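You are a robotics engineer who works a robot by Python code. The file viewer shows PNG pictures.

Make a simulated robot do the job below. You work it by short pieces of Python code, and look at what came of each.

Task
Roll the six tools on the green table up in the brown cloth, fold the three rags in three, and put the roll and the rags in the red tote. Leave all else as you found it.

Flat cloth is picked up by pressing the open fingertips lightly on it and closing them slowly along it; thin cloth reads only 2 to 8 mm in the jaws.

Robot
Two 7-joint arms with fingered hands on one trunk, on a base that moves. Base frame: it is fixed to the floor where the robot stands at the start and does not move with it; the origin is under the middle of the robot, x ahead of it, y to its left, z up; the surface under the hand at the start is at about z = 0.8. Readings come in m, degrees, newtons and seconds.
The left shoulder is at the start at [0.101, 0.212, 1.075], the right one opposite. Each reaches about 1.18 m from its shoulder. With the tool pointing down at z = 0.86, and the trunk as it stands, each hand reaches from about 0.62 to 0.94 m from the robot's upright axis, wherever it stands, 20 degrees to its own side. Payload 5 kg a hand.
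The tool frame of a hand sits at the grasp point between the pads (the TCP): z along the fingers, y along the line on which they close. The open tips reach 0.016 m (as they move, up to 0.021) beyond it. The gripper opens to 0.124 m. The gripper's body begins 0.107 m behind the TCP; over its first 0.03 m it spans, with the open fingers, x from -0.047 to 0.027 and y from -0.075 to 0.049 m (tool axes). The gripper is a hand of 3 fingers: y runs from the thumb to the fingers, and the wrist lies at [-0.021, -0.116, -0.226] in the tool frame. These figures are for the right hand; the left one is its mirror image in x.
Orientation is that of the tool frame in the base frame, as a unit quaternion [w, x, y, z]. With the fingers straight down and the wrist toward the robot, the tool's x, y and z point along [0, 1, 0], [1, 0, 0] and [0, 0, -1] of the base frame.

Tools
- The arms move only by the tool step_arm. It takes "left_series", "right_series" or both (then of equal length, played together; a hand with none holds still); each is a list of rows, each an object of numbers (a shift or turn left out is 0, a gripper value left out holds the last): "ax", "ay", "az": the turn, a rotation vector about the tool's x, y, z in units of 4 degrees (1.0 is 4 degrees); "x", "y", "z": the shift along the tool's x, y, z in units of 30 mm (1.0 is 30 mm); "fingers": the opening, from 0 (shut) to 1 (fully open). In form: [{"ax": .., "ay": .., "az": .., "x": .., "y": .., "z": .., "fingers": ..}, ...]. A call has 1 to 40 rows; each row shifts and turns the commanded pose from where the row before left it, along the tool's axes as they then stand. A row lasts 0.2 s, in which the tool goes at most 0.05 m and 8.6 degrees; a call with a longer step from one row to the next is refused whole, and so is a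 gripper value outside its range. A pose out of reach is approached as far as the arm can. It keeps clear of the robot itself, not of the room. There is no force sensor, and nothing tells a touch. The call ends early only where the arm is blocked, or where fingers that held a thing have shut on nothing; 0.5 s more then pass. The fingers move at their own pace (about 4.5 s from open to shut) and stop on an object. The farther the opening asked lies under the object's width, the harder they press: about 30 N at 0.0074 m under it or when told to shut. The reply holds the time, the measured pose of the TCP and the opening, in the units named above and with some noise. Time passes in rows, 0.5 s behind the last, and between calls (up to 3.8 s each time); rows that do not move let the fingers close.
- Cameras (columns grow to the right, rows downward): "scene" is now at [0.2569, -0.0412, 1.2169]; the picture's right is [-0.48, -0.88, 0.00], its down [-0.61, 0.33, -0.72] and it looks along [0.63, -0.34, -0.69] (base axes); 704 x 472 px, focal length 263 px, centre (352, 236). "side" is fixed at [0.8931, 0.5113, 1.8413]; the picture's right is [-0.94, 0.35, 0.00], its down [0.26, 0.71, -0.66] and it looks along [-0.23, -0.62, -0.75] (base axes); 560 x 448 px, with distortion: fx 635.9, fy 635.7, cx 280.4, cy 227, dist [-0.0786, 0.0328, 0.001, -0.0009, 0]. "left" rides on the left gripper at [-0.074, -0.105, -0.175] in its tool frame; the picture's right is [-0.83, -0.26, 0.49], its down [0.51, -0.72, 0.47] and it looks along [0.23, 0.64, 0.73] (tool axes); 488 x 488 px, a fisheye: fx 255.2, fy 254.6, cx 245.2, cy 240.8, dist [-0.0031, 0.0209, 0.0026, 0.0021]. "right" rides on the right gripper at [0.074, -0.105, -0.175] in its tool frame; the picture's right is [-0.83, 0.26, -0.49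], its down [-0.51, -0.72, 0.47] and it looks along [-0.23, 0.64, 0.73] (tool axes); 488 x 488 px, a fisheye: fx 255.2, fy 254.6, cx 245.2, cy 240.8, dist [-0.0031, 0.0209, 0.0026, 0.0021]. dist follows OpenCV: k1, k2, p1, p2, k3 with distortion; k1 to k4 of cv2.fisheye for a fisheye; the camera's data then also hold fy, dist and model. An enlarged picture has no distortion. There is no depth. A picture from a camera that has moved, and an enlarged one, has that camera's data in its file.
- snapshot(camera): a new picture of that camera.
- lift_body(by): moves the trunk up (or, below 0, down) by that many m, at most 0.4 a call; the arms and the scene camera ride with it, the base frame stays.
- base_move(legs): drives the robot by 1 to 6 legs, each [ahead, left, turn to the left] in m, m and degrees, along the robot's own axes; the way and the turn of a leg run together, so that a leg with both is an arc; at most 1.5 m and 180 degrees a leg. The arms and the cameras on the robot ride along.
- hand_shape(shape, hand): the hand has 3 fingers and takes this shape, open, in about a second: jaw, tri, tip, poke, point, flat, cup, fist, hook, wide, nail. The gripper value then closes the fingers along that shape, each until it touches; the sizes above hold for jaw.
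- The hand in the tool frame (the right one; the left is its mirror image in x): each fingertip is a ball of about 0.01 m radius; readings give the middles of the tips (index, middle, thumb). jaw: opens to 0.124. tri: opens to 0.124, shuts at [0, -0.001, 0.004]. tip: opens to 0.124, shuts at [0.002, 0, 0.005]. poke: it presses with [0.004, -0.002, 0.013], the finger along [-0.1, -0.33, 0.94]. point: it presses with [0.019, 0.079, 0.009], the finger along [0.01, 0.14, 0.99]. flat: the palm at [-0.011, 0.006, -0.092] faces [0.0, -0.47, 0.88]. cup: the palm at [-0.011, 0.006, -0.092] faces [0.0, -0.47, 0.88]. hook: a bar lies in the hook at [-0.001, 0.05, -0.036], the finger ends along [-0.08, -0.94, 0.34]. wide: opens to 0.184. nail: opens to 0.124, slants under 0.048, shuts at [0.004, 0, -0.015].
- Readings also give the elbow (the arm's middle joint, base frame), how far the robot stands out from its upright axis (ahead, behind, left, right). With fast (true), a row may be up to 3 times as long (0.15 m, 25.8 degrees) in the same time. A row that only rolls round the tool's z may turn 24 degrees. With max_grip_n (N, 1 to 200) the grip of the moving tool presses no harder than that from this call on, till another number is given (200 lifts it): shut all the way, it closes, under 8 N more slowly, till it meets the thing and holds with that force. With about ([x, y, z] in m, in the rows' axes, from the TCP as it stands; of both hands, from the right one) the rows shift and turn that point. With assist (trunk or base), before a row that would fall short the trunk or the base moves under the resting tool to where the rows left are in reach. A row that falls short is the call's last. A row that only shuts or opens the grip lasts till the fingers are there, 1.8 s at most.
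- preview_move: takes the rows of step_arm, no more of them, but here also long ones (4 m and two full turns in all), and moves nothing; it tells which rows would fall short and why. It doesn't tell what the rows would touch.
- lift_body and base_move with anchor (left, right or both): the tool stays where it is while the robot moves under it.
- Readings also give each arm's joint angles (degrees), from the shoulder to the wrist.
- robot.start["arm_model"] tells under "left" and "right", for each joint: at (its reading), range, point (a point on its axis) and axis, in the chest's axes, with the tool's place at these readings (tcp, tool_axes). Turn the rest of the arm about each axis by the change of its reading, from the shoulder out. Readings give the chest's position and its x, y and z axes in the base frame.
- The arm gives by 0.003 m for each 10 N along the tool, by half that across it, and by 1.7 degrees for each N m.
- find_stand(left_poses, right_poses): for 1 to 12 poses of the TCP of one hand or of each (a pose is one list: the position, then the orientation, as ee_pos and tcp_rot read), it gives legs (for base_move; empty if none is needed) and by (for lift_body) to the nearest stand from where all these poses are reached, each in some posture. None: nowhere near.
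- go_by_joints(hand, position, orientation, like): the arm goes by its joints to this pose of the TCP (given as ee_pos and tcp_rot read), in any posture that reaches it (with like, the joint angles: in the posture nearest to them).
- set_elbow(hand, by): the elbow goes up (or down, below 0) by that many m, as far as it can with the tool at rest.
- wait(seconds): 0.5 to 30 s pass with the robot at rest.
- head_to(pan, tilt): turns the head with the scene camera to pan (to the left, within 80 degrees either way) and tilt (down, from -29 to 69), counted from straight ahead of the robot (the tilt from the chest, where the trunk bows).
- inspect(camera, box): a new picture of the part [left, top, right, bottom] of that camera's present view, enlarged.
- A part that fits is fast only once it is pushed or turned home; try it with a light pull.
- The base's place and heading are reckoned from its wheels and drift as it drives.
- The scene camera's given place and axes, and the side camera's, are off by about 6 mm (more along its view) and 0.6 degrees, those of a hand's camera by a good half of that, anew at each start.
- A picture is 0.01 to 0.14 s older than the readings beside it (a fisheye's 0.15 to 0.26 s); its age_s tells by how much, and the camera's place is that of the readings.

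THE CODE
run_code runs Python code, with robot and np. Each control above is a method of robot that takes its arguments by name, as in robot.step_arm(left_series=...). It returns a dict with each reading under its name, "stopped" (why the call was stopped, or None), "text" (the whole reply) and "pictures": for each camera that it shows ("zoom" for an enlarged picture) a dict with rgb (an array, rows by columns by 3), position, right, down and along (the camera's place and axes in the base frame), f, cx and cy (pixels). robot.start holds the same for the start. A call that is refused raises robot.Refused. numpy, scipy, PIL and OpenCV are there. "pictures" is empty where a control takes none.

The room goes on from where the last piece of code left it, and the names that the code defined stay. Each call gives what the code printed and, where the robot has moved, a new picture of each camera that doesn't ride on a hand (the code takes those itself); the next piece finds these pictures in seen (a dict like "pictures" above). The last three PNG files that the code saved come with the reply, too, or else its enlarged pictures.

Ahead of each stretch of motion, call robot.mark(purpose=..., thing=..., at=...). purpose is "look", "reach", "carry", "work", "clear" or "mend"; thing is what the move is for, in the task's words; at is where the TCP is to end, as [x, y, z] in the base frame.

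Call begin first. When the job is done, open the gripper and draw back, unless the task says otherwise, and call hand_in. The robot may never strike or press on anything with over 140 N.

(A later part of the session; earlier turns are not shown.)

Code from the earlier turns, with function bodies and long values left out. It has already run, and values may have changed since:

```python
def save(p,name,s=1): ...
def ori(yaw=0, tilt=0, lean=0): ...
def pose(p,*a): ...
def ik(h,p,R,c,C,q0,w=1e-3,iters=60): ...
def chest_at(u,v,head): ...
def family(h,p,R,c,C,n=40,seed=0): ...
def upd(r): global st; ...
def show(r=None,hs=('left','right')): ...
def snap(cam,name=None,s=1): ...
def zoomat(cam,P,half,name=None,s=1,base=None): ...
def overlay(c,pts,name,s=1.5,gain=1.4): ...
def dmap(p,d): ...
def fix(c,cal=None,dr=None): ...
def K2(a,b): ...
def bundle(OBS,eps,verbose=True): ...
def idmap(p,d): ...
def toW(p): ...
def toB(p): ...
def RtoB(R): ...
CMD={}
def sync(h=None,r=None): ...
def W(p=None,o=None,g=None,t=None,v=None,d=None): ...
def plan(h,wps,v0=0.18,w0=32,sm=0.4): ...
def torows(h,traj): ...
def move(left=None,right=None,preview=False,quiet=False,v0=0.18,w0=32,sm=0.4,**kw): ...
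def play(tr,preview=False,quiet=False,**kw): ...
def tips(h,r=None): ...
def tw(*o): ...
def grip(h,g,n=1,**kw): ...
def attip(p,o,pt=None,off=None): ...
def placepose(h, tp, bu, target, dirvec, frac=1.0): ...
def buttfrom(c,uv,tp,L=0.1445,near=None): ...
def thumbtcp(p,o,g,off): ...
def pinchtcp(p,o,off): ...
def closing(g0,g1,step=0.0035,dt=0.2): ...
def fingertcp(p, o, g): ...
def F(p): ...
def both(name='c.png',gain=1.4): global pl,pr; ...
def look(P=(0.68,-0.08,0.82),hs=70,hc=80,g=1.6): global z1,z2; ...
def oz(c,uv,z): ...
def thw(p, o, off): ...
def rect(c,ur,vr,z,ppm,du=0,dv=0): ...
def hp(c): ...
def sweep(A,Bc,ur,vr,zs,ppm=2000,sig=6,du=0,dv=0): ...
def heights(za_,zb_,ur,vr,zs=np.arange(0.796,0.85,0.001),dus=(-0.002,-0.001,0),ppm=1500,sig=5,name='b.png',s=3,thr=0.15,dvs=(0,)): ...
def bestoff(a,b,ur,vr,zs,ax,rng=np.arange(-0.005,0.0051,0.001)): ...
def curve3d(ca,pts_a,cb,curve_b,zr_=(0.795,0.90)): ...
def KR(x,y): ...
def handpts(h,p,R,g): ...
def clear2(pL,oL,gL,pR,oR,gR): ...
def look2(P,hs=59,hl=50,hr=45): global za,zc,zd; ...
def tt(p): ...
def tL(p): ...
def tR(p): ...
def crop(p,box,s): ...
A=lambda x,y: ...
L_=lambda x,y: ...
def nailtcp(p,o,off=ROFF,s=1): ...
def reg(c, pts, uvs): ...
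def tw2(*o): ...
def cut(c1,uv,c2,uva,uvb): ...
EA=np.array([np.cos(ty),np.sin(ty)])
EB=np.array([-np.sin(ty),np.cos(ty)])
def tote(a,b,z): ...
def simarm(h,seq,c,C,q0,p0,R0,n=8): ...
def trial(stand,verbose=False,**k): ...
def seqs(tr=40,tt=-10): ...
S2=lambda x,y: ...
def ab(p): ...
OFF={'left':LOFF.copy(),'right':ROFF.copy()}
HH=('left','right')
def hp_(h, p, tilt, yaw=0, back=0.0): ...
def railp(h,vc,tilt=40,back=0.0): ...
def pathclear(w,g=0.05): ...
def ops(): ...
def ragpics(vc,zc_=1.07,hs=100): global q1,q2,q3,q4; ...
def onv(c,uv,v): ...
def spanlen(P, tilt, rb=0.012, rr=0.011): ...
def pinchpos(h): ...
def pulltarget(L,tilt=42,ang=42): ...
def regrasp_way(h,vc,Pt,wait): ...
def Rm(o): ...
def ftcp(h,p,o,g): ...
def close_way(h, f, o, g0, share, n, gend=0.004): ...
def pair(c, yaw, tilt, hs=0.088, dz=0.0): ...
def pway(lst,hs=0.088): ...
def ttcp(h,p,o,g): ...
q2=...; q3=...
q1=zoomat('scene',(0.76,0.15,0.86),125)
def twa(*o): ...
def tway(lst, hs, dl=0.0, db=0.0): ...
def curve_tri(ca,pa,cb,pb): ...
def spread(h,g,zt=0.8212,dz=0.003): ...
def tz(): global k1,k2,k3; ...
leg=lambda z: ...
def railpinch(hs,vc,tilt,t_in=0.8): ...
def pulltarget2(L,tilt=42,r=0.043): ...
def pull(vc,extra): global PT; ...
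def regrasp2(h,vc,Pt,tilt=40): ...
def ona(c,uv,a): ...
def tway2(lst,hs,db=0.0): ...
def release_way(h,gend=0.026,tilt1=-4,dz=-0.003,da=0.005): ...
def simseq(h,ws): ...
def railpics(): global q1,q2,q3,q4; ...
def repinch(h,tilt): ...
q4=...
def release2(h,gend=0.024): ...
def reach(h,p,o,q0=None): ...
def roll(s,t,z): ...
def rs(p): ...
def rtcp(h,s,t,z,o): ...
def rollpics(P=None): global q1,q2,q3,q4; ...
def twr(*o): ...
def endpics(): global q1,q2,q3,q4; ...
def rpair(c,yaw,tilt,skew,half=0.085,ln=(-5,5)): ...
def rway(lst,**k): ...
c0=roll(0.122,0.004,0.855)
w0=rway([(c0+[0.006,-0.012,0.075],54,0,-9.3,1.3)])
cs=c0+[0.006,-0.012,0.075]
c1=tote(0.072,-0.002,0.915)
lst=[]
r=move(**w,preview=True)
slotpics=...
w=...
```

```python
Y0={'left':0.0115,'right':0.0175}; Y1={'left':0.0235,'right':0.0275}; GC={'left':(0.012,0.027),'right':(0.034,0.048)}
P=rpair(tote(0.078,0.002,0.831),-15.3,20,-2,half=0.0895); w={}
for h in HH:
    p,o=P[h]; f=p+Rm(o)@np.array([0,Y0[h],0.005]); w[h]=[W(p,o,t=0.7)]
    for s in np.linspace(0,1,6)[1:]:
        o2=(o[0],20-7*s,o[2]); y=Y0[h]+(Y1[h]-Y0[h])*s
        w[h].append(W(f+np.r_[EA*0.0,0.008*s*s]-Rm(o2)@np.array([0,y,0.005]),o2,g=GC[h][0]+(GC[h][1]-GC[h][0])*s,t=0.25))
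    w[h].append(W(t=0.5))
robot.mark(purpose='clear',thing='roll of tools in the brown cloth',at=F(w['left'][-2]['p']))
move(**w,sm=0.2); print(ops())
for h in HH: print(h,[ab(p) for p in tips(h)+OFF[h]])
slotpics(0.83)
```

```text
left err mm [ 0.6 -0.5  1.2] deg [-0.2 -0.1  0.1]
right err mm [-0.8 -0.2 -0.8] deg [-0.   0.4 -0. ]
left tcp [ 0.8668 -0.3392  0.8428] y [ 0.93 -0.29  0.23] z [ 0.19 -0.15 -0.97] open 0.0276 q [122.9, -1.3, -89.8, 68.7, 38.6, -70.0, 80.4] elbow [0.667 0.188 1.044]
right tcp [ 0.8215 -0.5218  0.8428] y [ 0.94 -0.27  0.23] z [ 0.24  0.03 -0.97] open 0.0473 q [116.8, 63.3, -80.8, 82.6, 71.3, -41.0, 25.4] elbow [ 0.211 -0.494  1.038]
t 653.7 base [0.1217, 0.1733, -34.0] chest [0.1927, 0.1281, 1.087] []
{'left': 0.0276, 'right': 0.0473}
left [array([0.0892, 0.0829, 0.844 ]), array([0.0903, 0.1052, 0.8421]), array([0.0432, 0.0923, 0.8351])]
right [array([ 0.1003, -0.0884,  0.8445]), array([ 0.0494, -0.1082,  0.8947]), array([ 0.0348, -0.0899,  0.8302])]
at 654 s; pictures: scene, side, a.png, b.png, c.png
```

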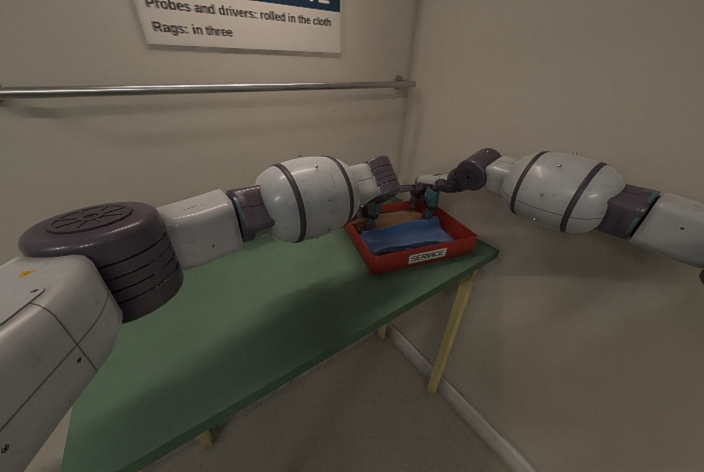

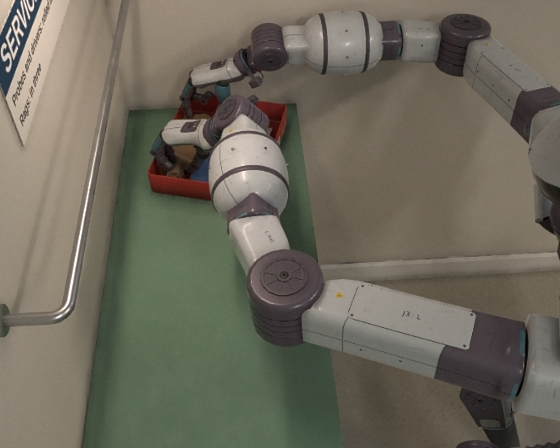

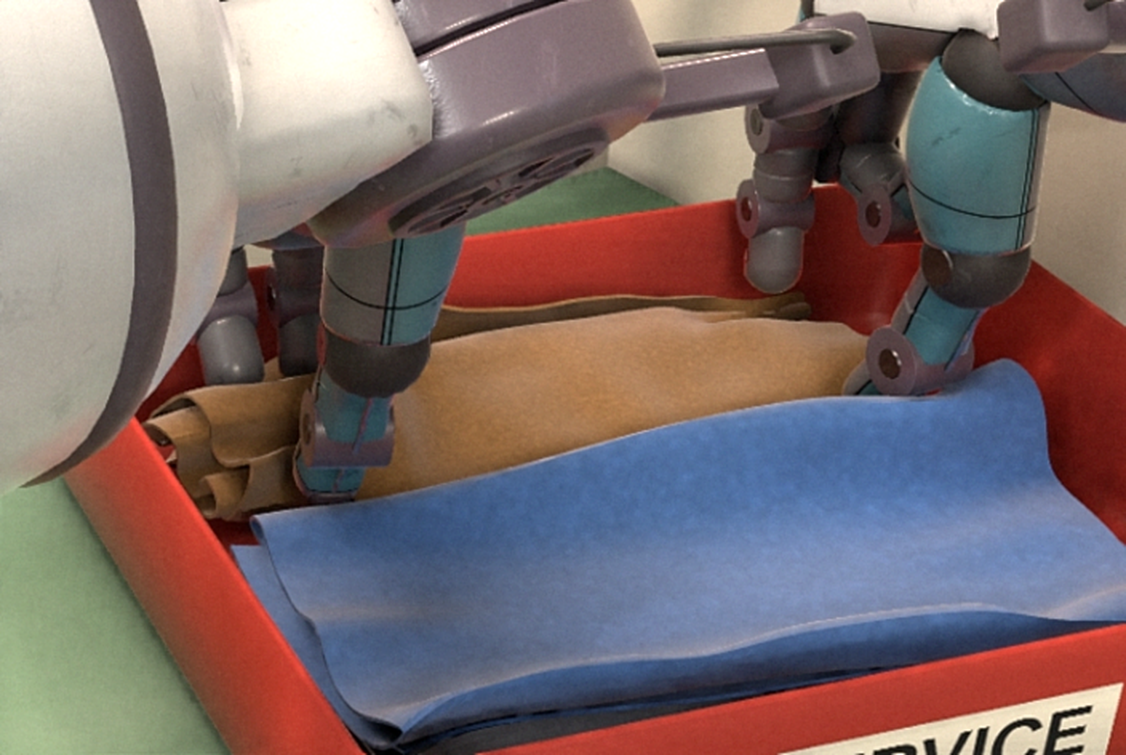

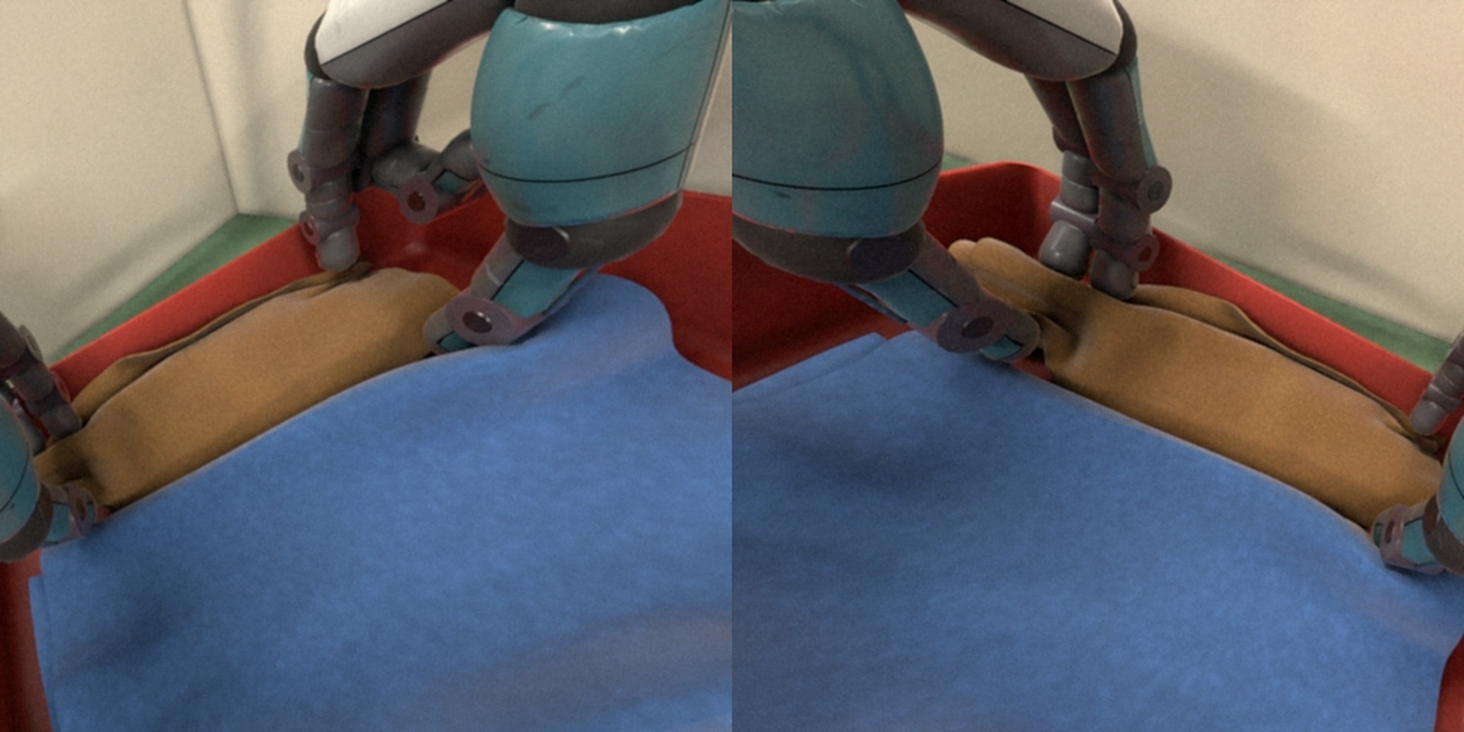

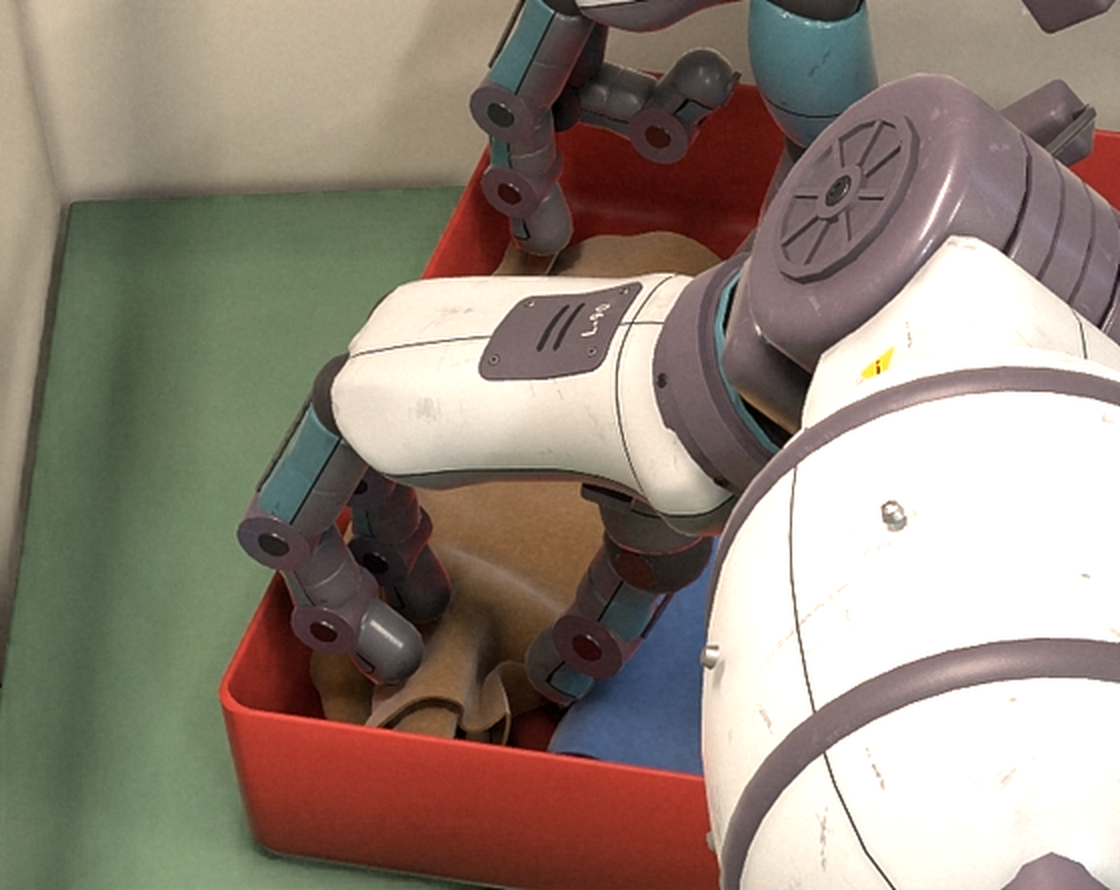

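```python
w={}
for h in HH:
    p=toW(CMD[h][0]); o=(-17.3 if h=='left' else -16,8,-5 if h=='left' else 4)
    w[h]=[W(p+np.r_[EA*0.002,0.02],g=0.036 if h=='right' else None,t=0.7),W(p+np.r_[EA*0.0,0.06],o,t=0.6),W(p+np.r_[-EA*0.03+EB*(0.02 if h=='left' else 0.0),0.125],o,g=0.08,t=0.9)]
robot.mark(purpose='clear',thing='roll of tools in the brown cloth',at=F(w['left'][-1]['p']))
move(**w); print(ops())
q1=zoomat('scene',tote(0,0,0.83),72); save(np.clip(q1['rgb']*2.2,0,255).astype(np.uint8),'a.png',1.8)
q2=zoomat('left',tote(0.02,0,0.82),105); q3=zoomat('right',tote(0.02,0,0.82),105)
save(np.clip(np.hstack([q2['rgb'],q3['rgb']])*1.7,0,255).astype(np.uint8),'b.png',1.7)
q4=zoomat('side',tote(0.02,0,0.83),75); save(np.clip(q4['rgb']*1.6,0,255).astype(np.uint8),'c.png',2)
```

```text
left err mm [-0.1 -0.6  0.5] deg [-0.1  0.   0.1]
right err mm [-0.2  0.1 -1.1] deg [0.1 0.1 0.1]
left tcp [ 0.8425 -0.312   0.9671] y [ 0.94 -0.3   0.14] z [ 0.11 -0.13 -0.99] open 0.0777 q [130.4, 1.1, -82.9, 72.8, 49.9, -79.2, 74.3] elbow [0.675 0.208 1.11 ]
right tcp [ 0.7932 -0.5136  0.9675] y [ 0.95 -0.28  0.14] z [ 0.15  0.03 -0.99] open 0.0791 q [126.5, 63.7, -77.6, 84.2, 76.7, -58.6, 22.4] elbow [ 0.209 -0.496  1.081]
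t 656.8 base [0.1217, 0.1733, -34.0] chest [0.1929, 0.1278, 1.0867] []
{'left': 0.0777, 'right': 0.0791}
at 657 s; pictures: scene, side, a.png, b.png, c.png
```

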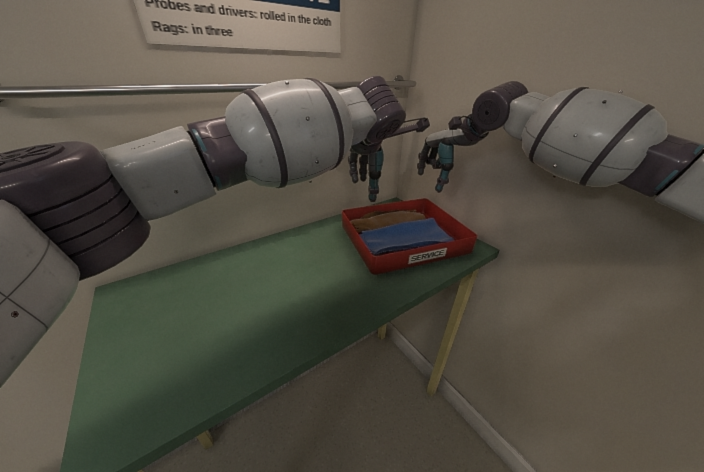

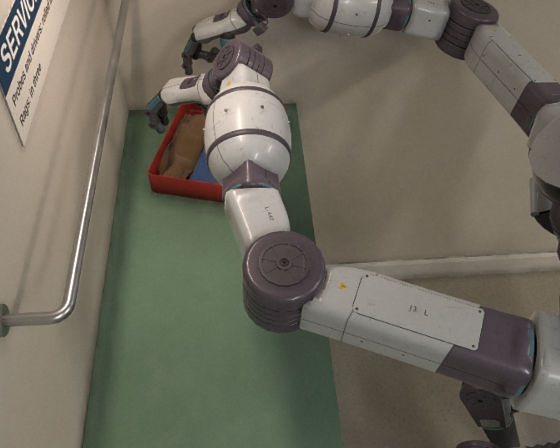

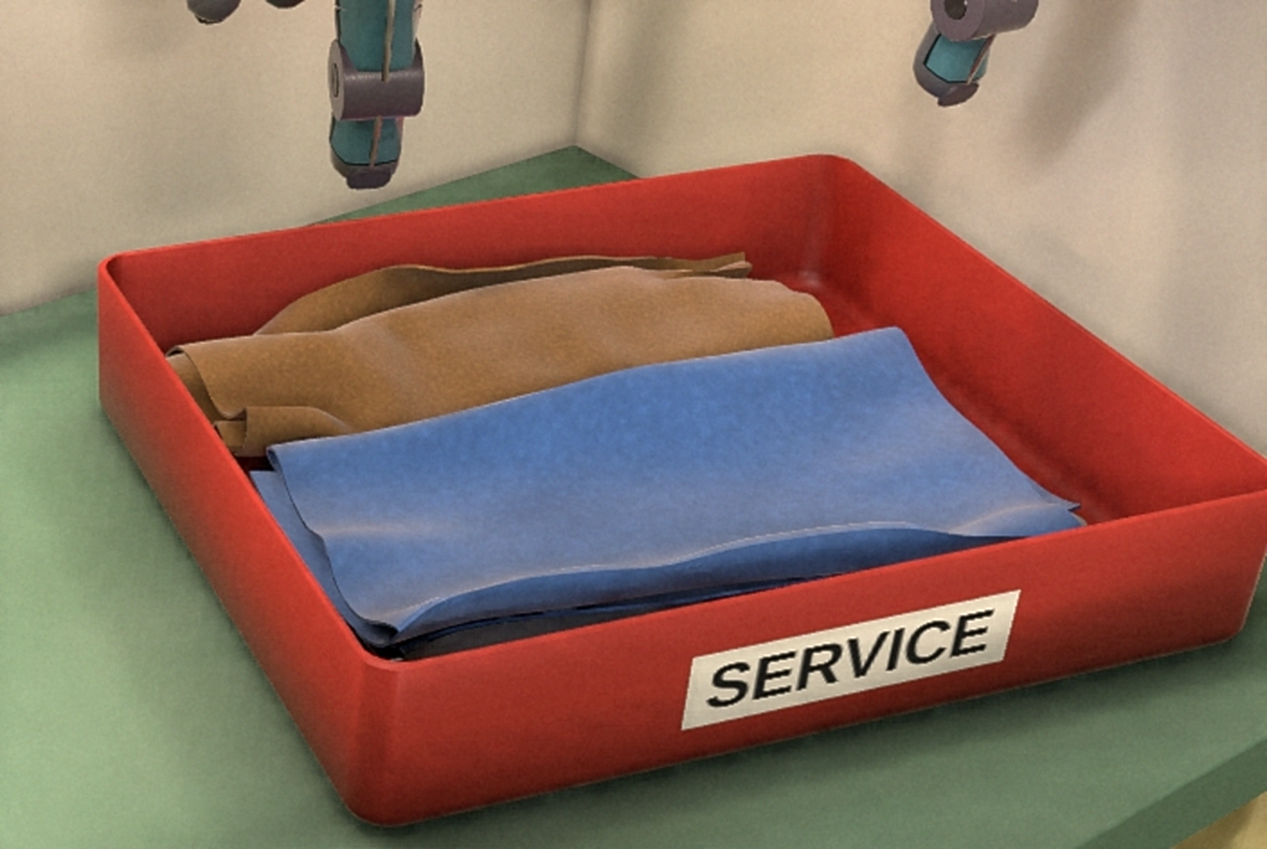

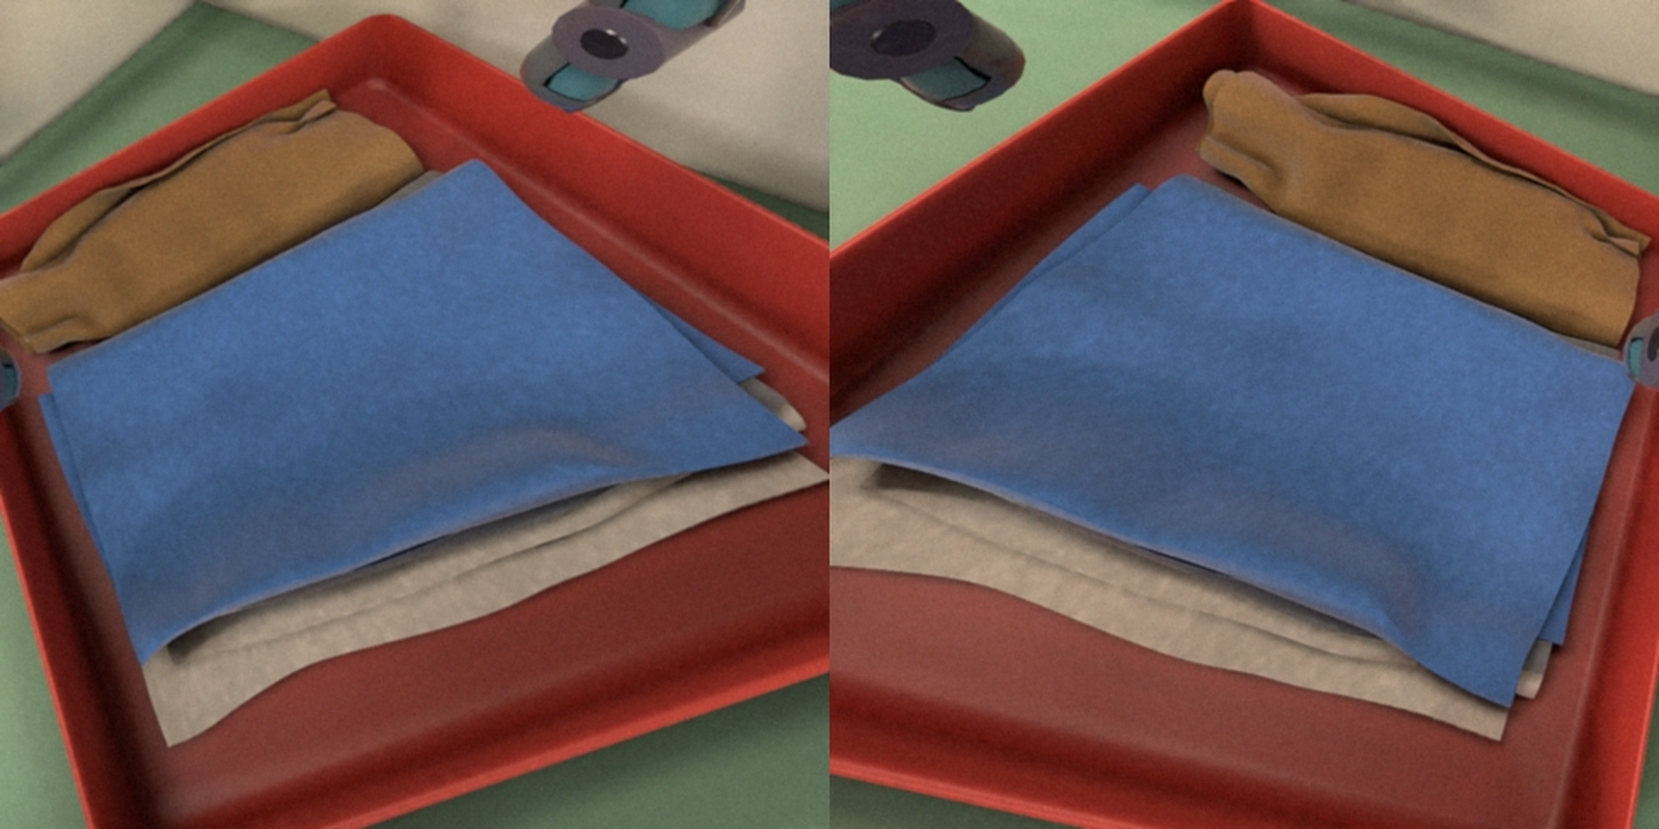

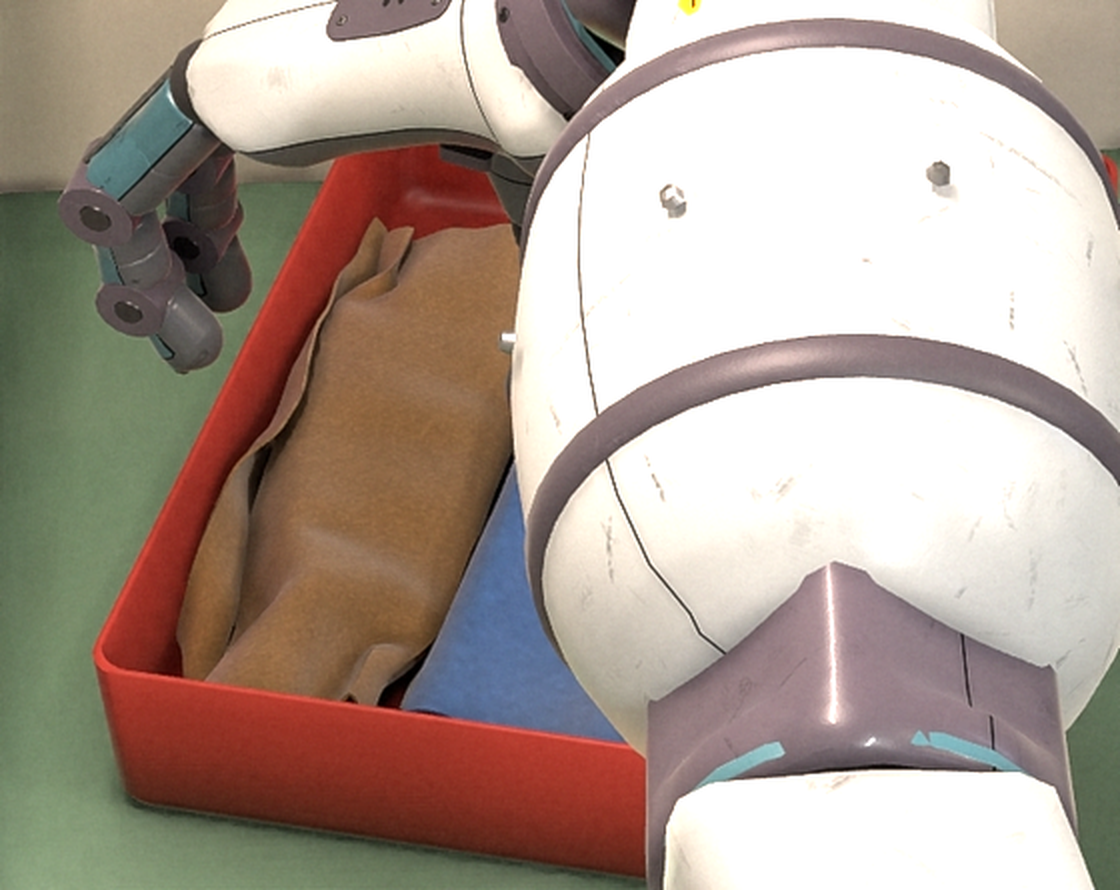

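```python
z1=zoomat('right',tote(0.075,-0.11,0.815),32); z2=zoomat('left',tote(0.075,-0.10,0.815),30)
w={'left':[W((0.72,-0.16,1.03),(-12,10,-5),g=0.124,t=1.6)],'right':[W((0.66,-0.43,1.03),(-12,10,2),g=0.124,t=1.6)]}
print(pathclear(w,0.12)); r=move(**w,preview=True)
if 'every row is in reach' in r['text']:
    robot.mark(purpose='clear',thing='red tote',at=F(w['left'][-1]['p']))
    move(**w); print(ops())
save(np.clip(np.hstack([z2['rgb'],z1['rgb']])*2.0,0,255).astype(np.uint8),'b.png',1.5)
q4=zoomat('side',tote(0.0,0,0.83),85); save(np.clip(q4['rgb']*1.6,0,255).astype(np.uint8),'c.png',2)
both('a.png')
```

```text
0.044
10 rows; every row is in reach
left fingertips at the last pose, as now bent (base frame): [[0.684, -0.392, 1.035], [0.696, -0.37, 1.033], [0.601, -0.336, 1.019]]
right fingertips at the last pose, as now bent (base frame): [[0.553, -0.625, 1.034], [0.489, -0.607, 1.085], [0.465, -0.577, 1.018]]
left err mm [ 0.2 -0.5  0.7] deg [-0.  -0.2  0.2]
right err mm [-0.9 -0.5 -0.2] deg [-0.   0.1 -0.1]
left tcp [ 0.7203 -0.1608  1.0307] y [ 0.96 -0.21  0.17] z [ 0.15 -0.12 -0.98] open 0.1166 q [134.9, 16.1, -79.6, 107.5, 53.6, -98.3, 91.7] elbow [0.698 0.331 1.15 ]
right tcp [ 0.6589 -0.4308  1.0298] y [ 0.96 -0.2   0.17] z [ 0.18 -0.   -0.98] open 0.1151 q [129.8, 78.0, -74.0, 110.0, 76.9, -65.0, 29.7] elbow [ 0.09  -0.509  1.093]
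t 659.2 base [0.1218, 0.1733, -34.0] chest [0.1926, 0.1282, 1.0878] []
{'left': 0.1166, 'right': 0.1151}
at 662 s; pictures: scene, side, b.png, c.png, a.png
```

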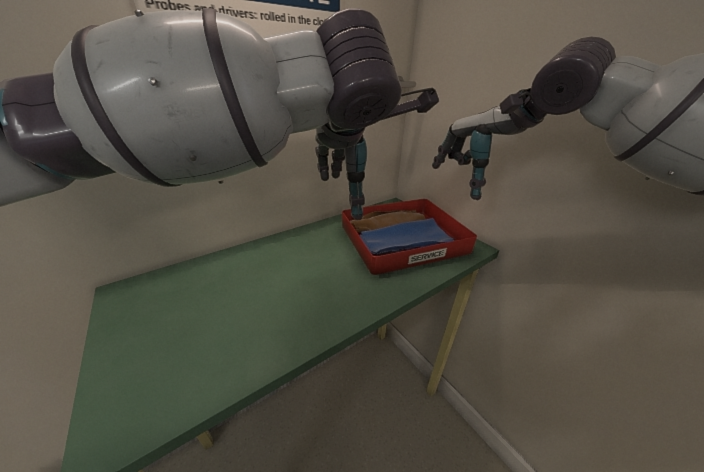

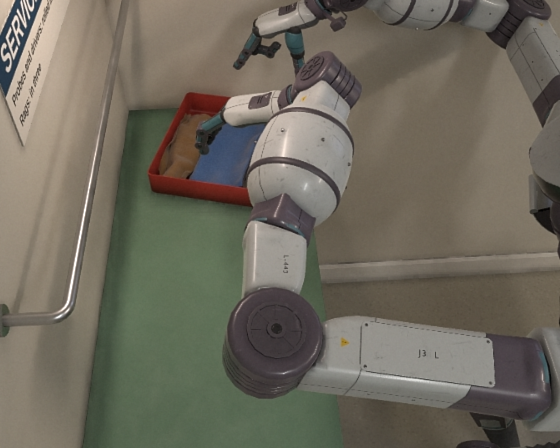

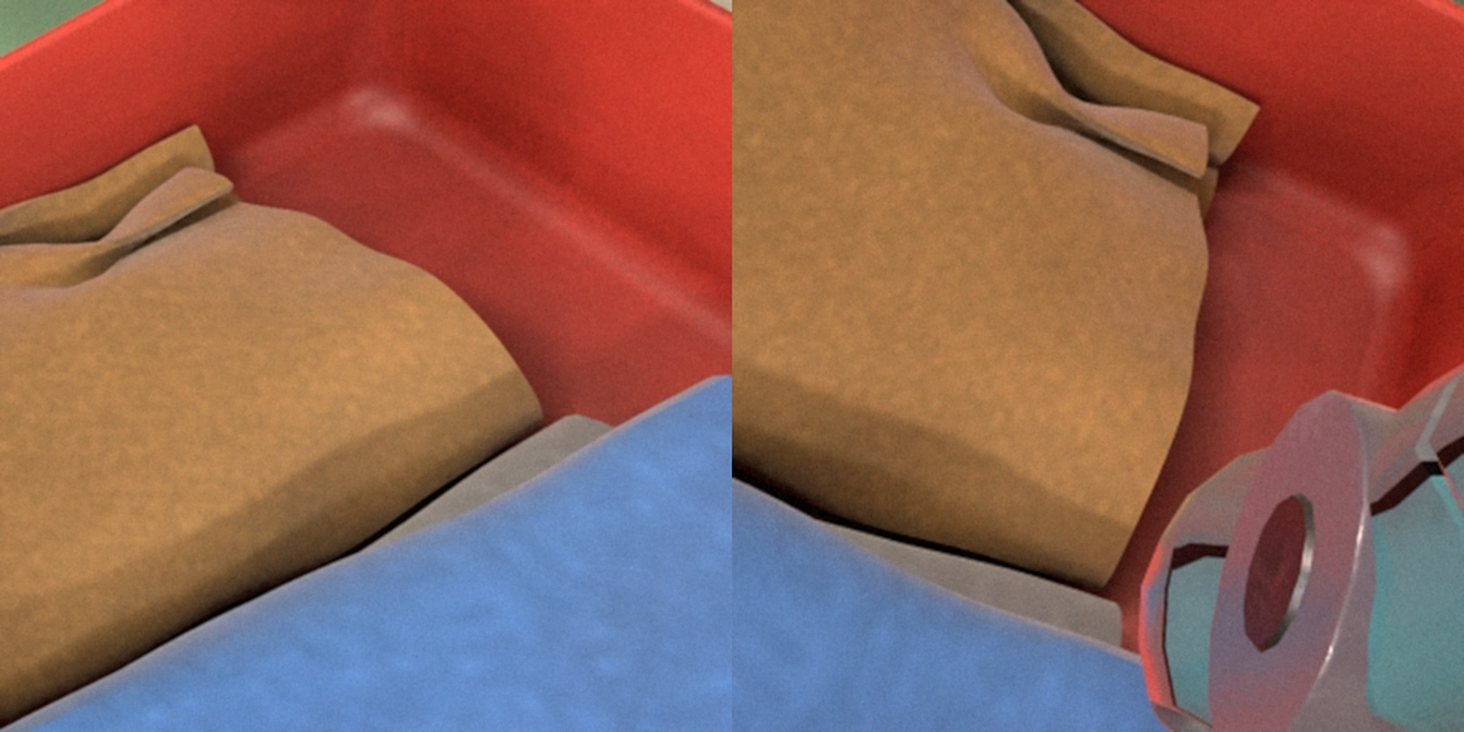

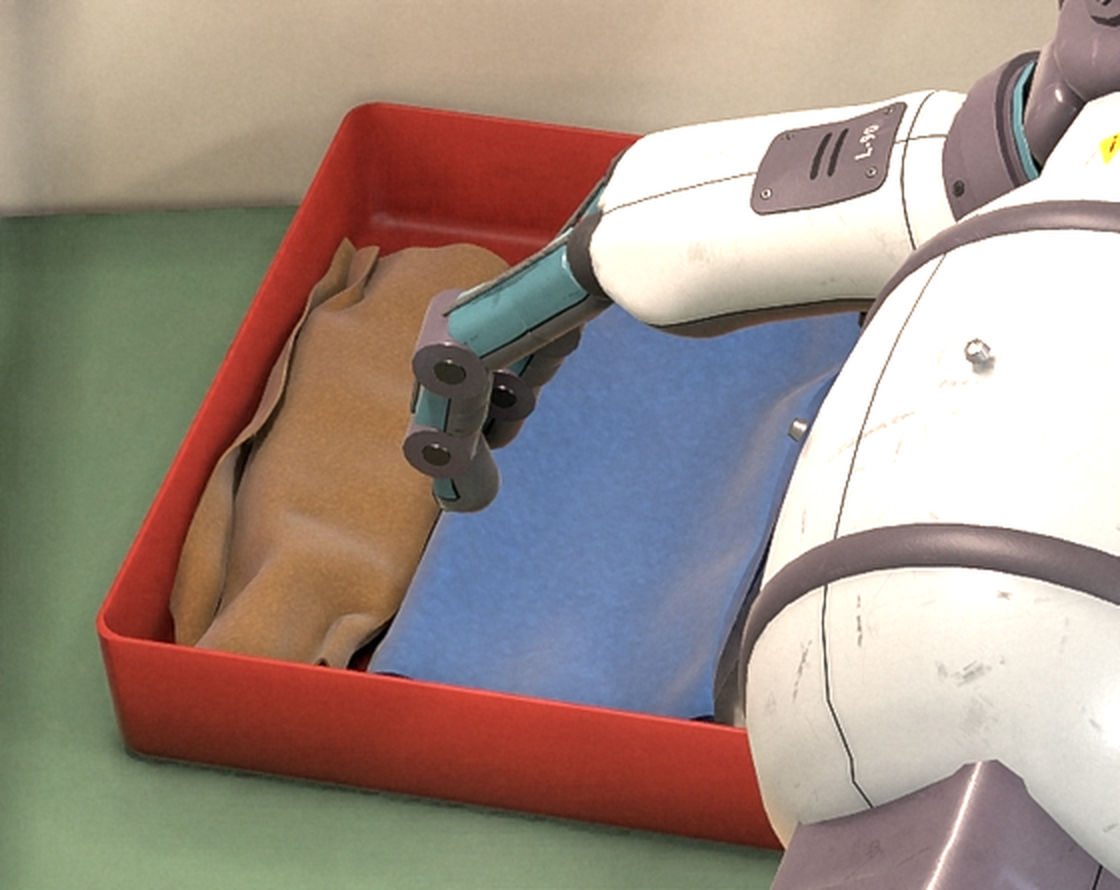

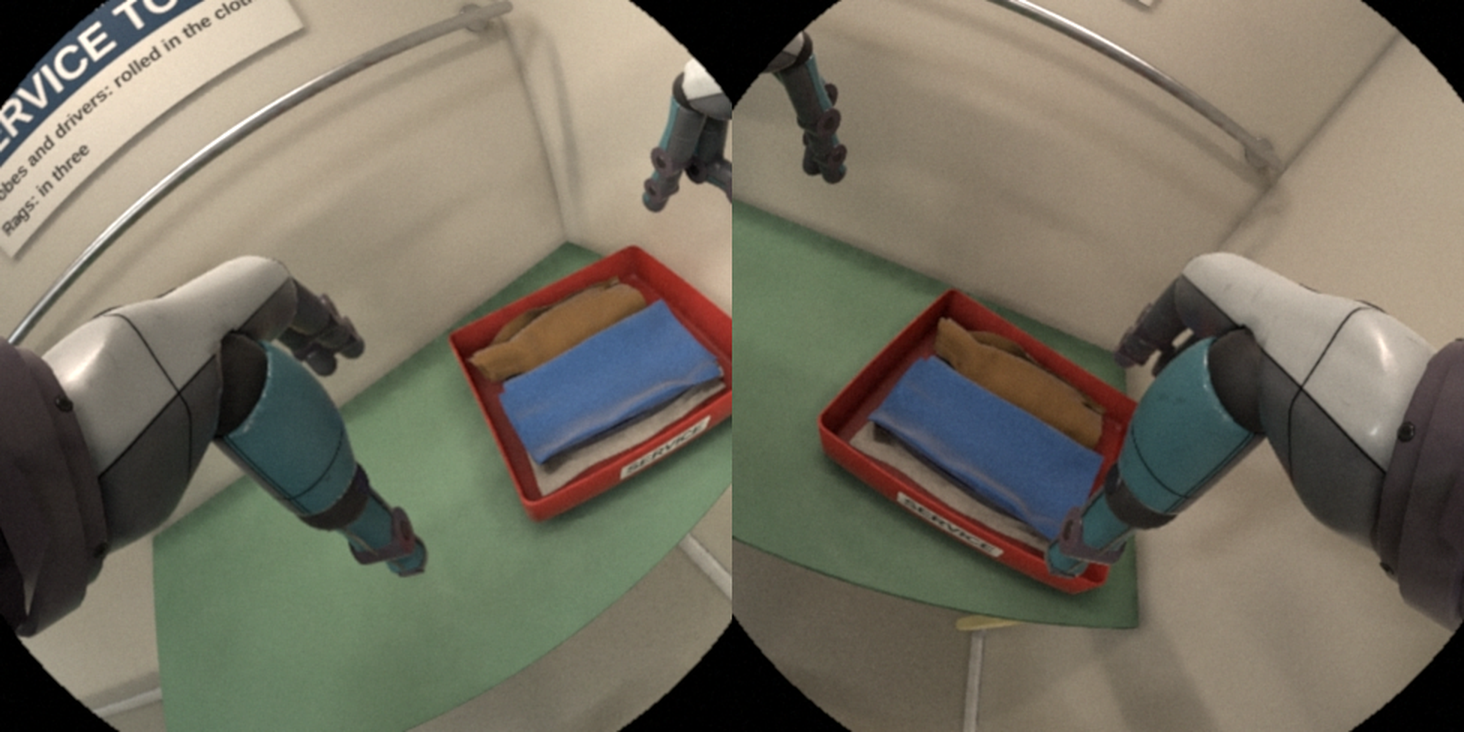

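```python
from PIL import Image
a = robot.snapshot(camera="scene")
b = robot.snapshot(camera="side")
Image.fromarray(np.asarray(a["pictures"]["scene"]["rgb"]).astype(np.uint8)).resize((1408,944), Image.LANCZOS).save("final_scene.png")
Image.fromarray(np.asarray(b["pictures"]["side"]["rgb"]).astype(np.uint8)).resize((1120,896), Image.LANCZOS).save("final_side.png")
print(b["text"][:1200])
```

```text
taken
at 664 s; pictures: final_scene.png, final_side.png
```

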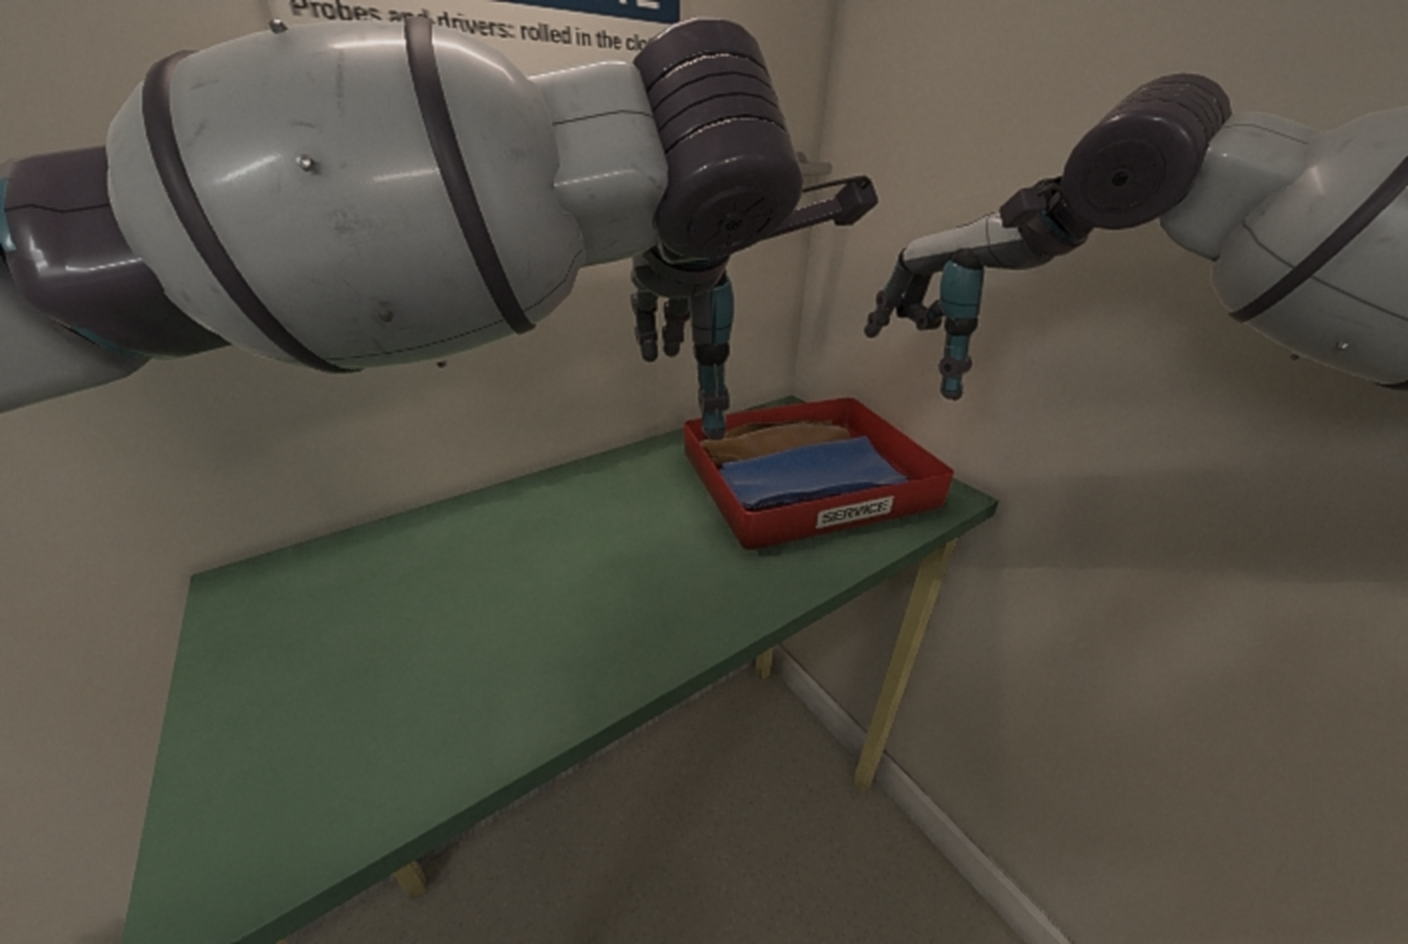

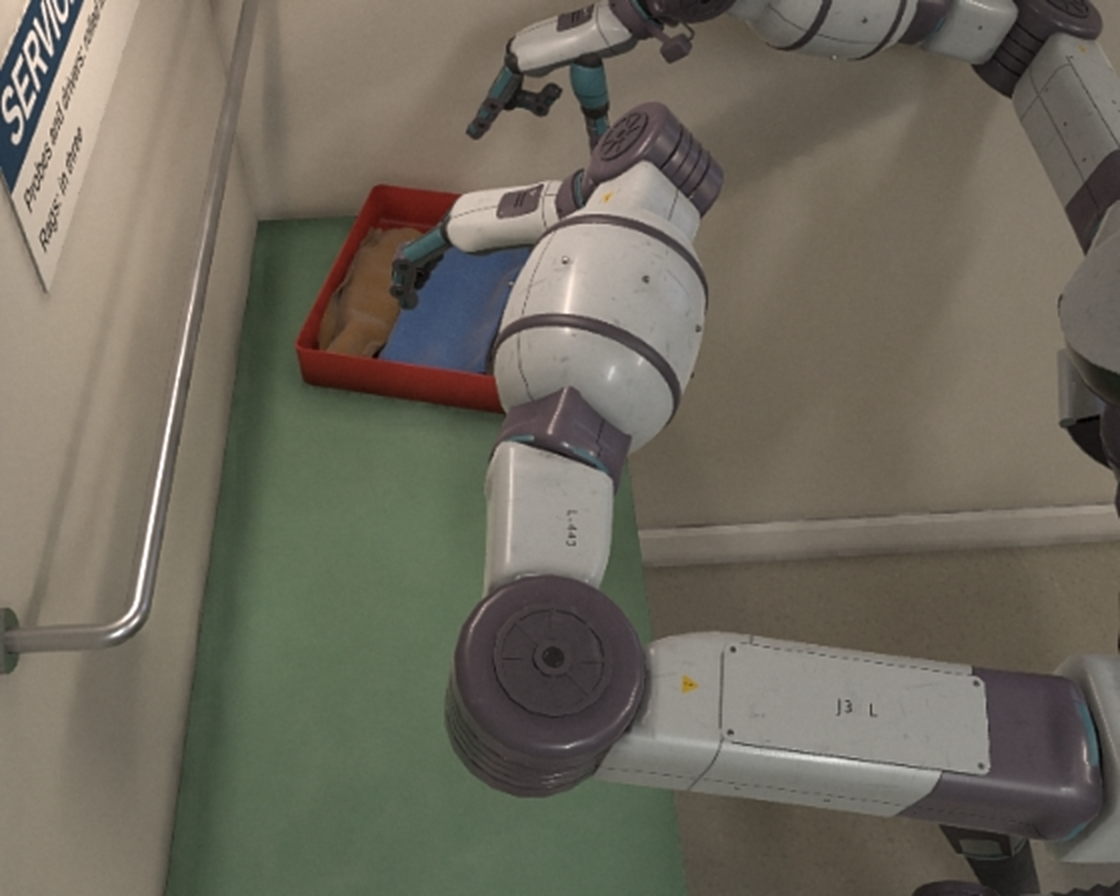

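Request:
hand_in()

```text
Handed in.
```

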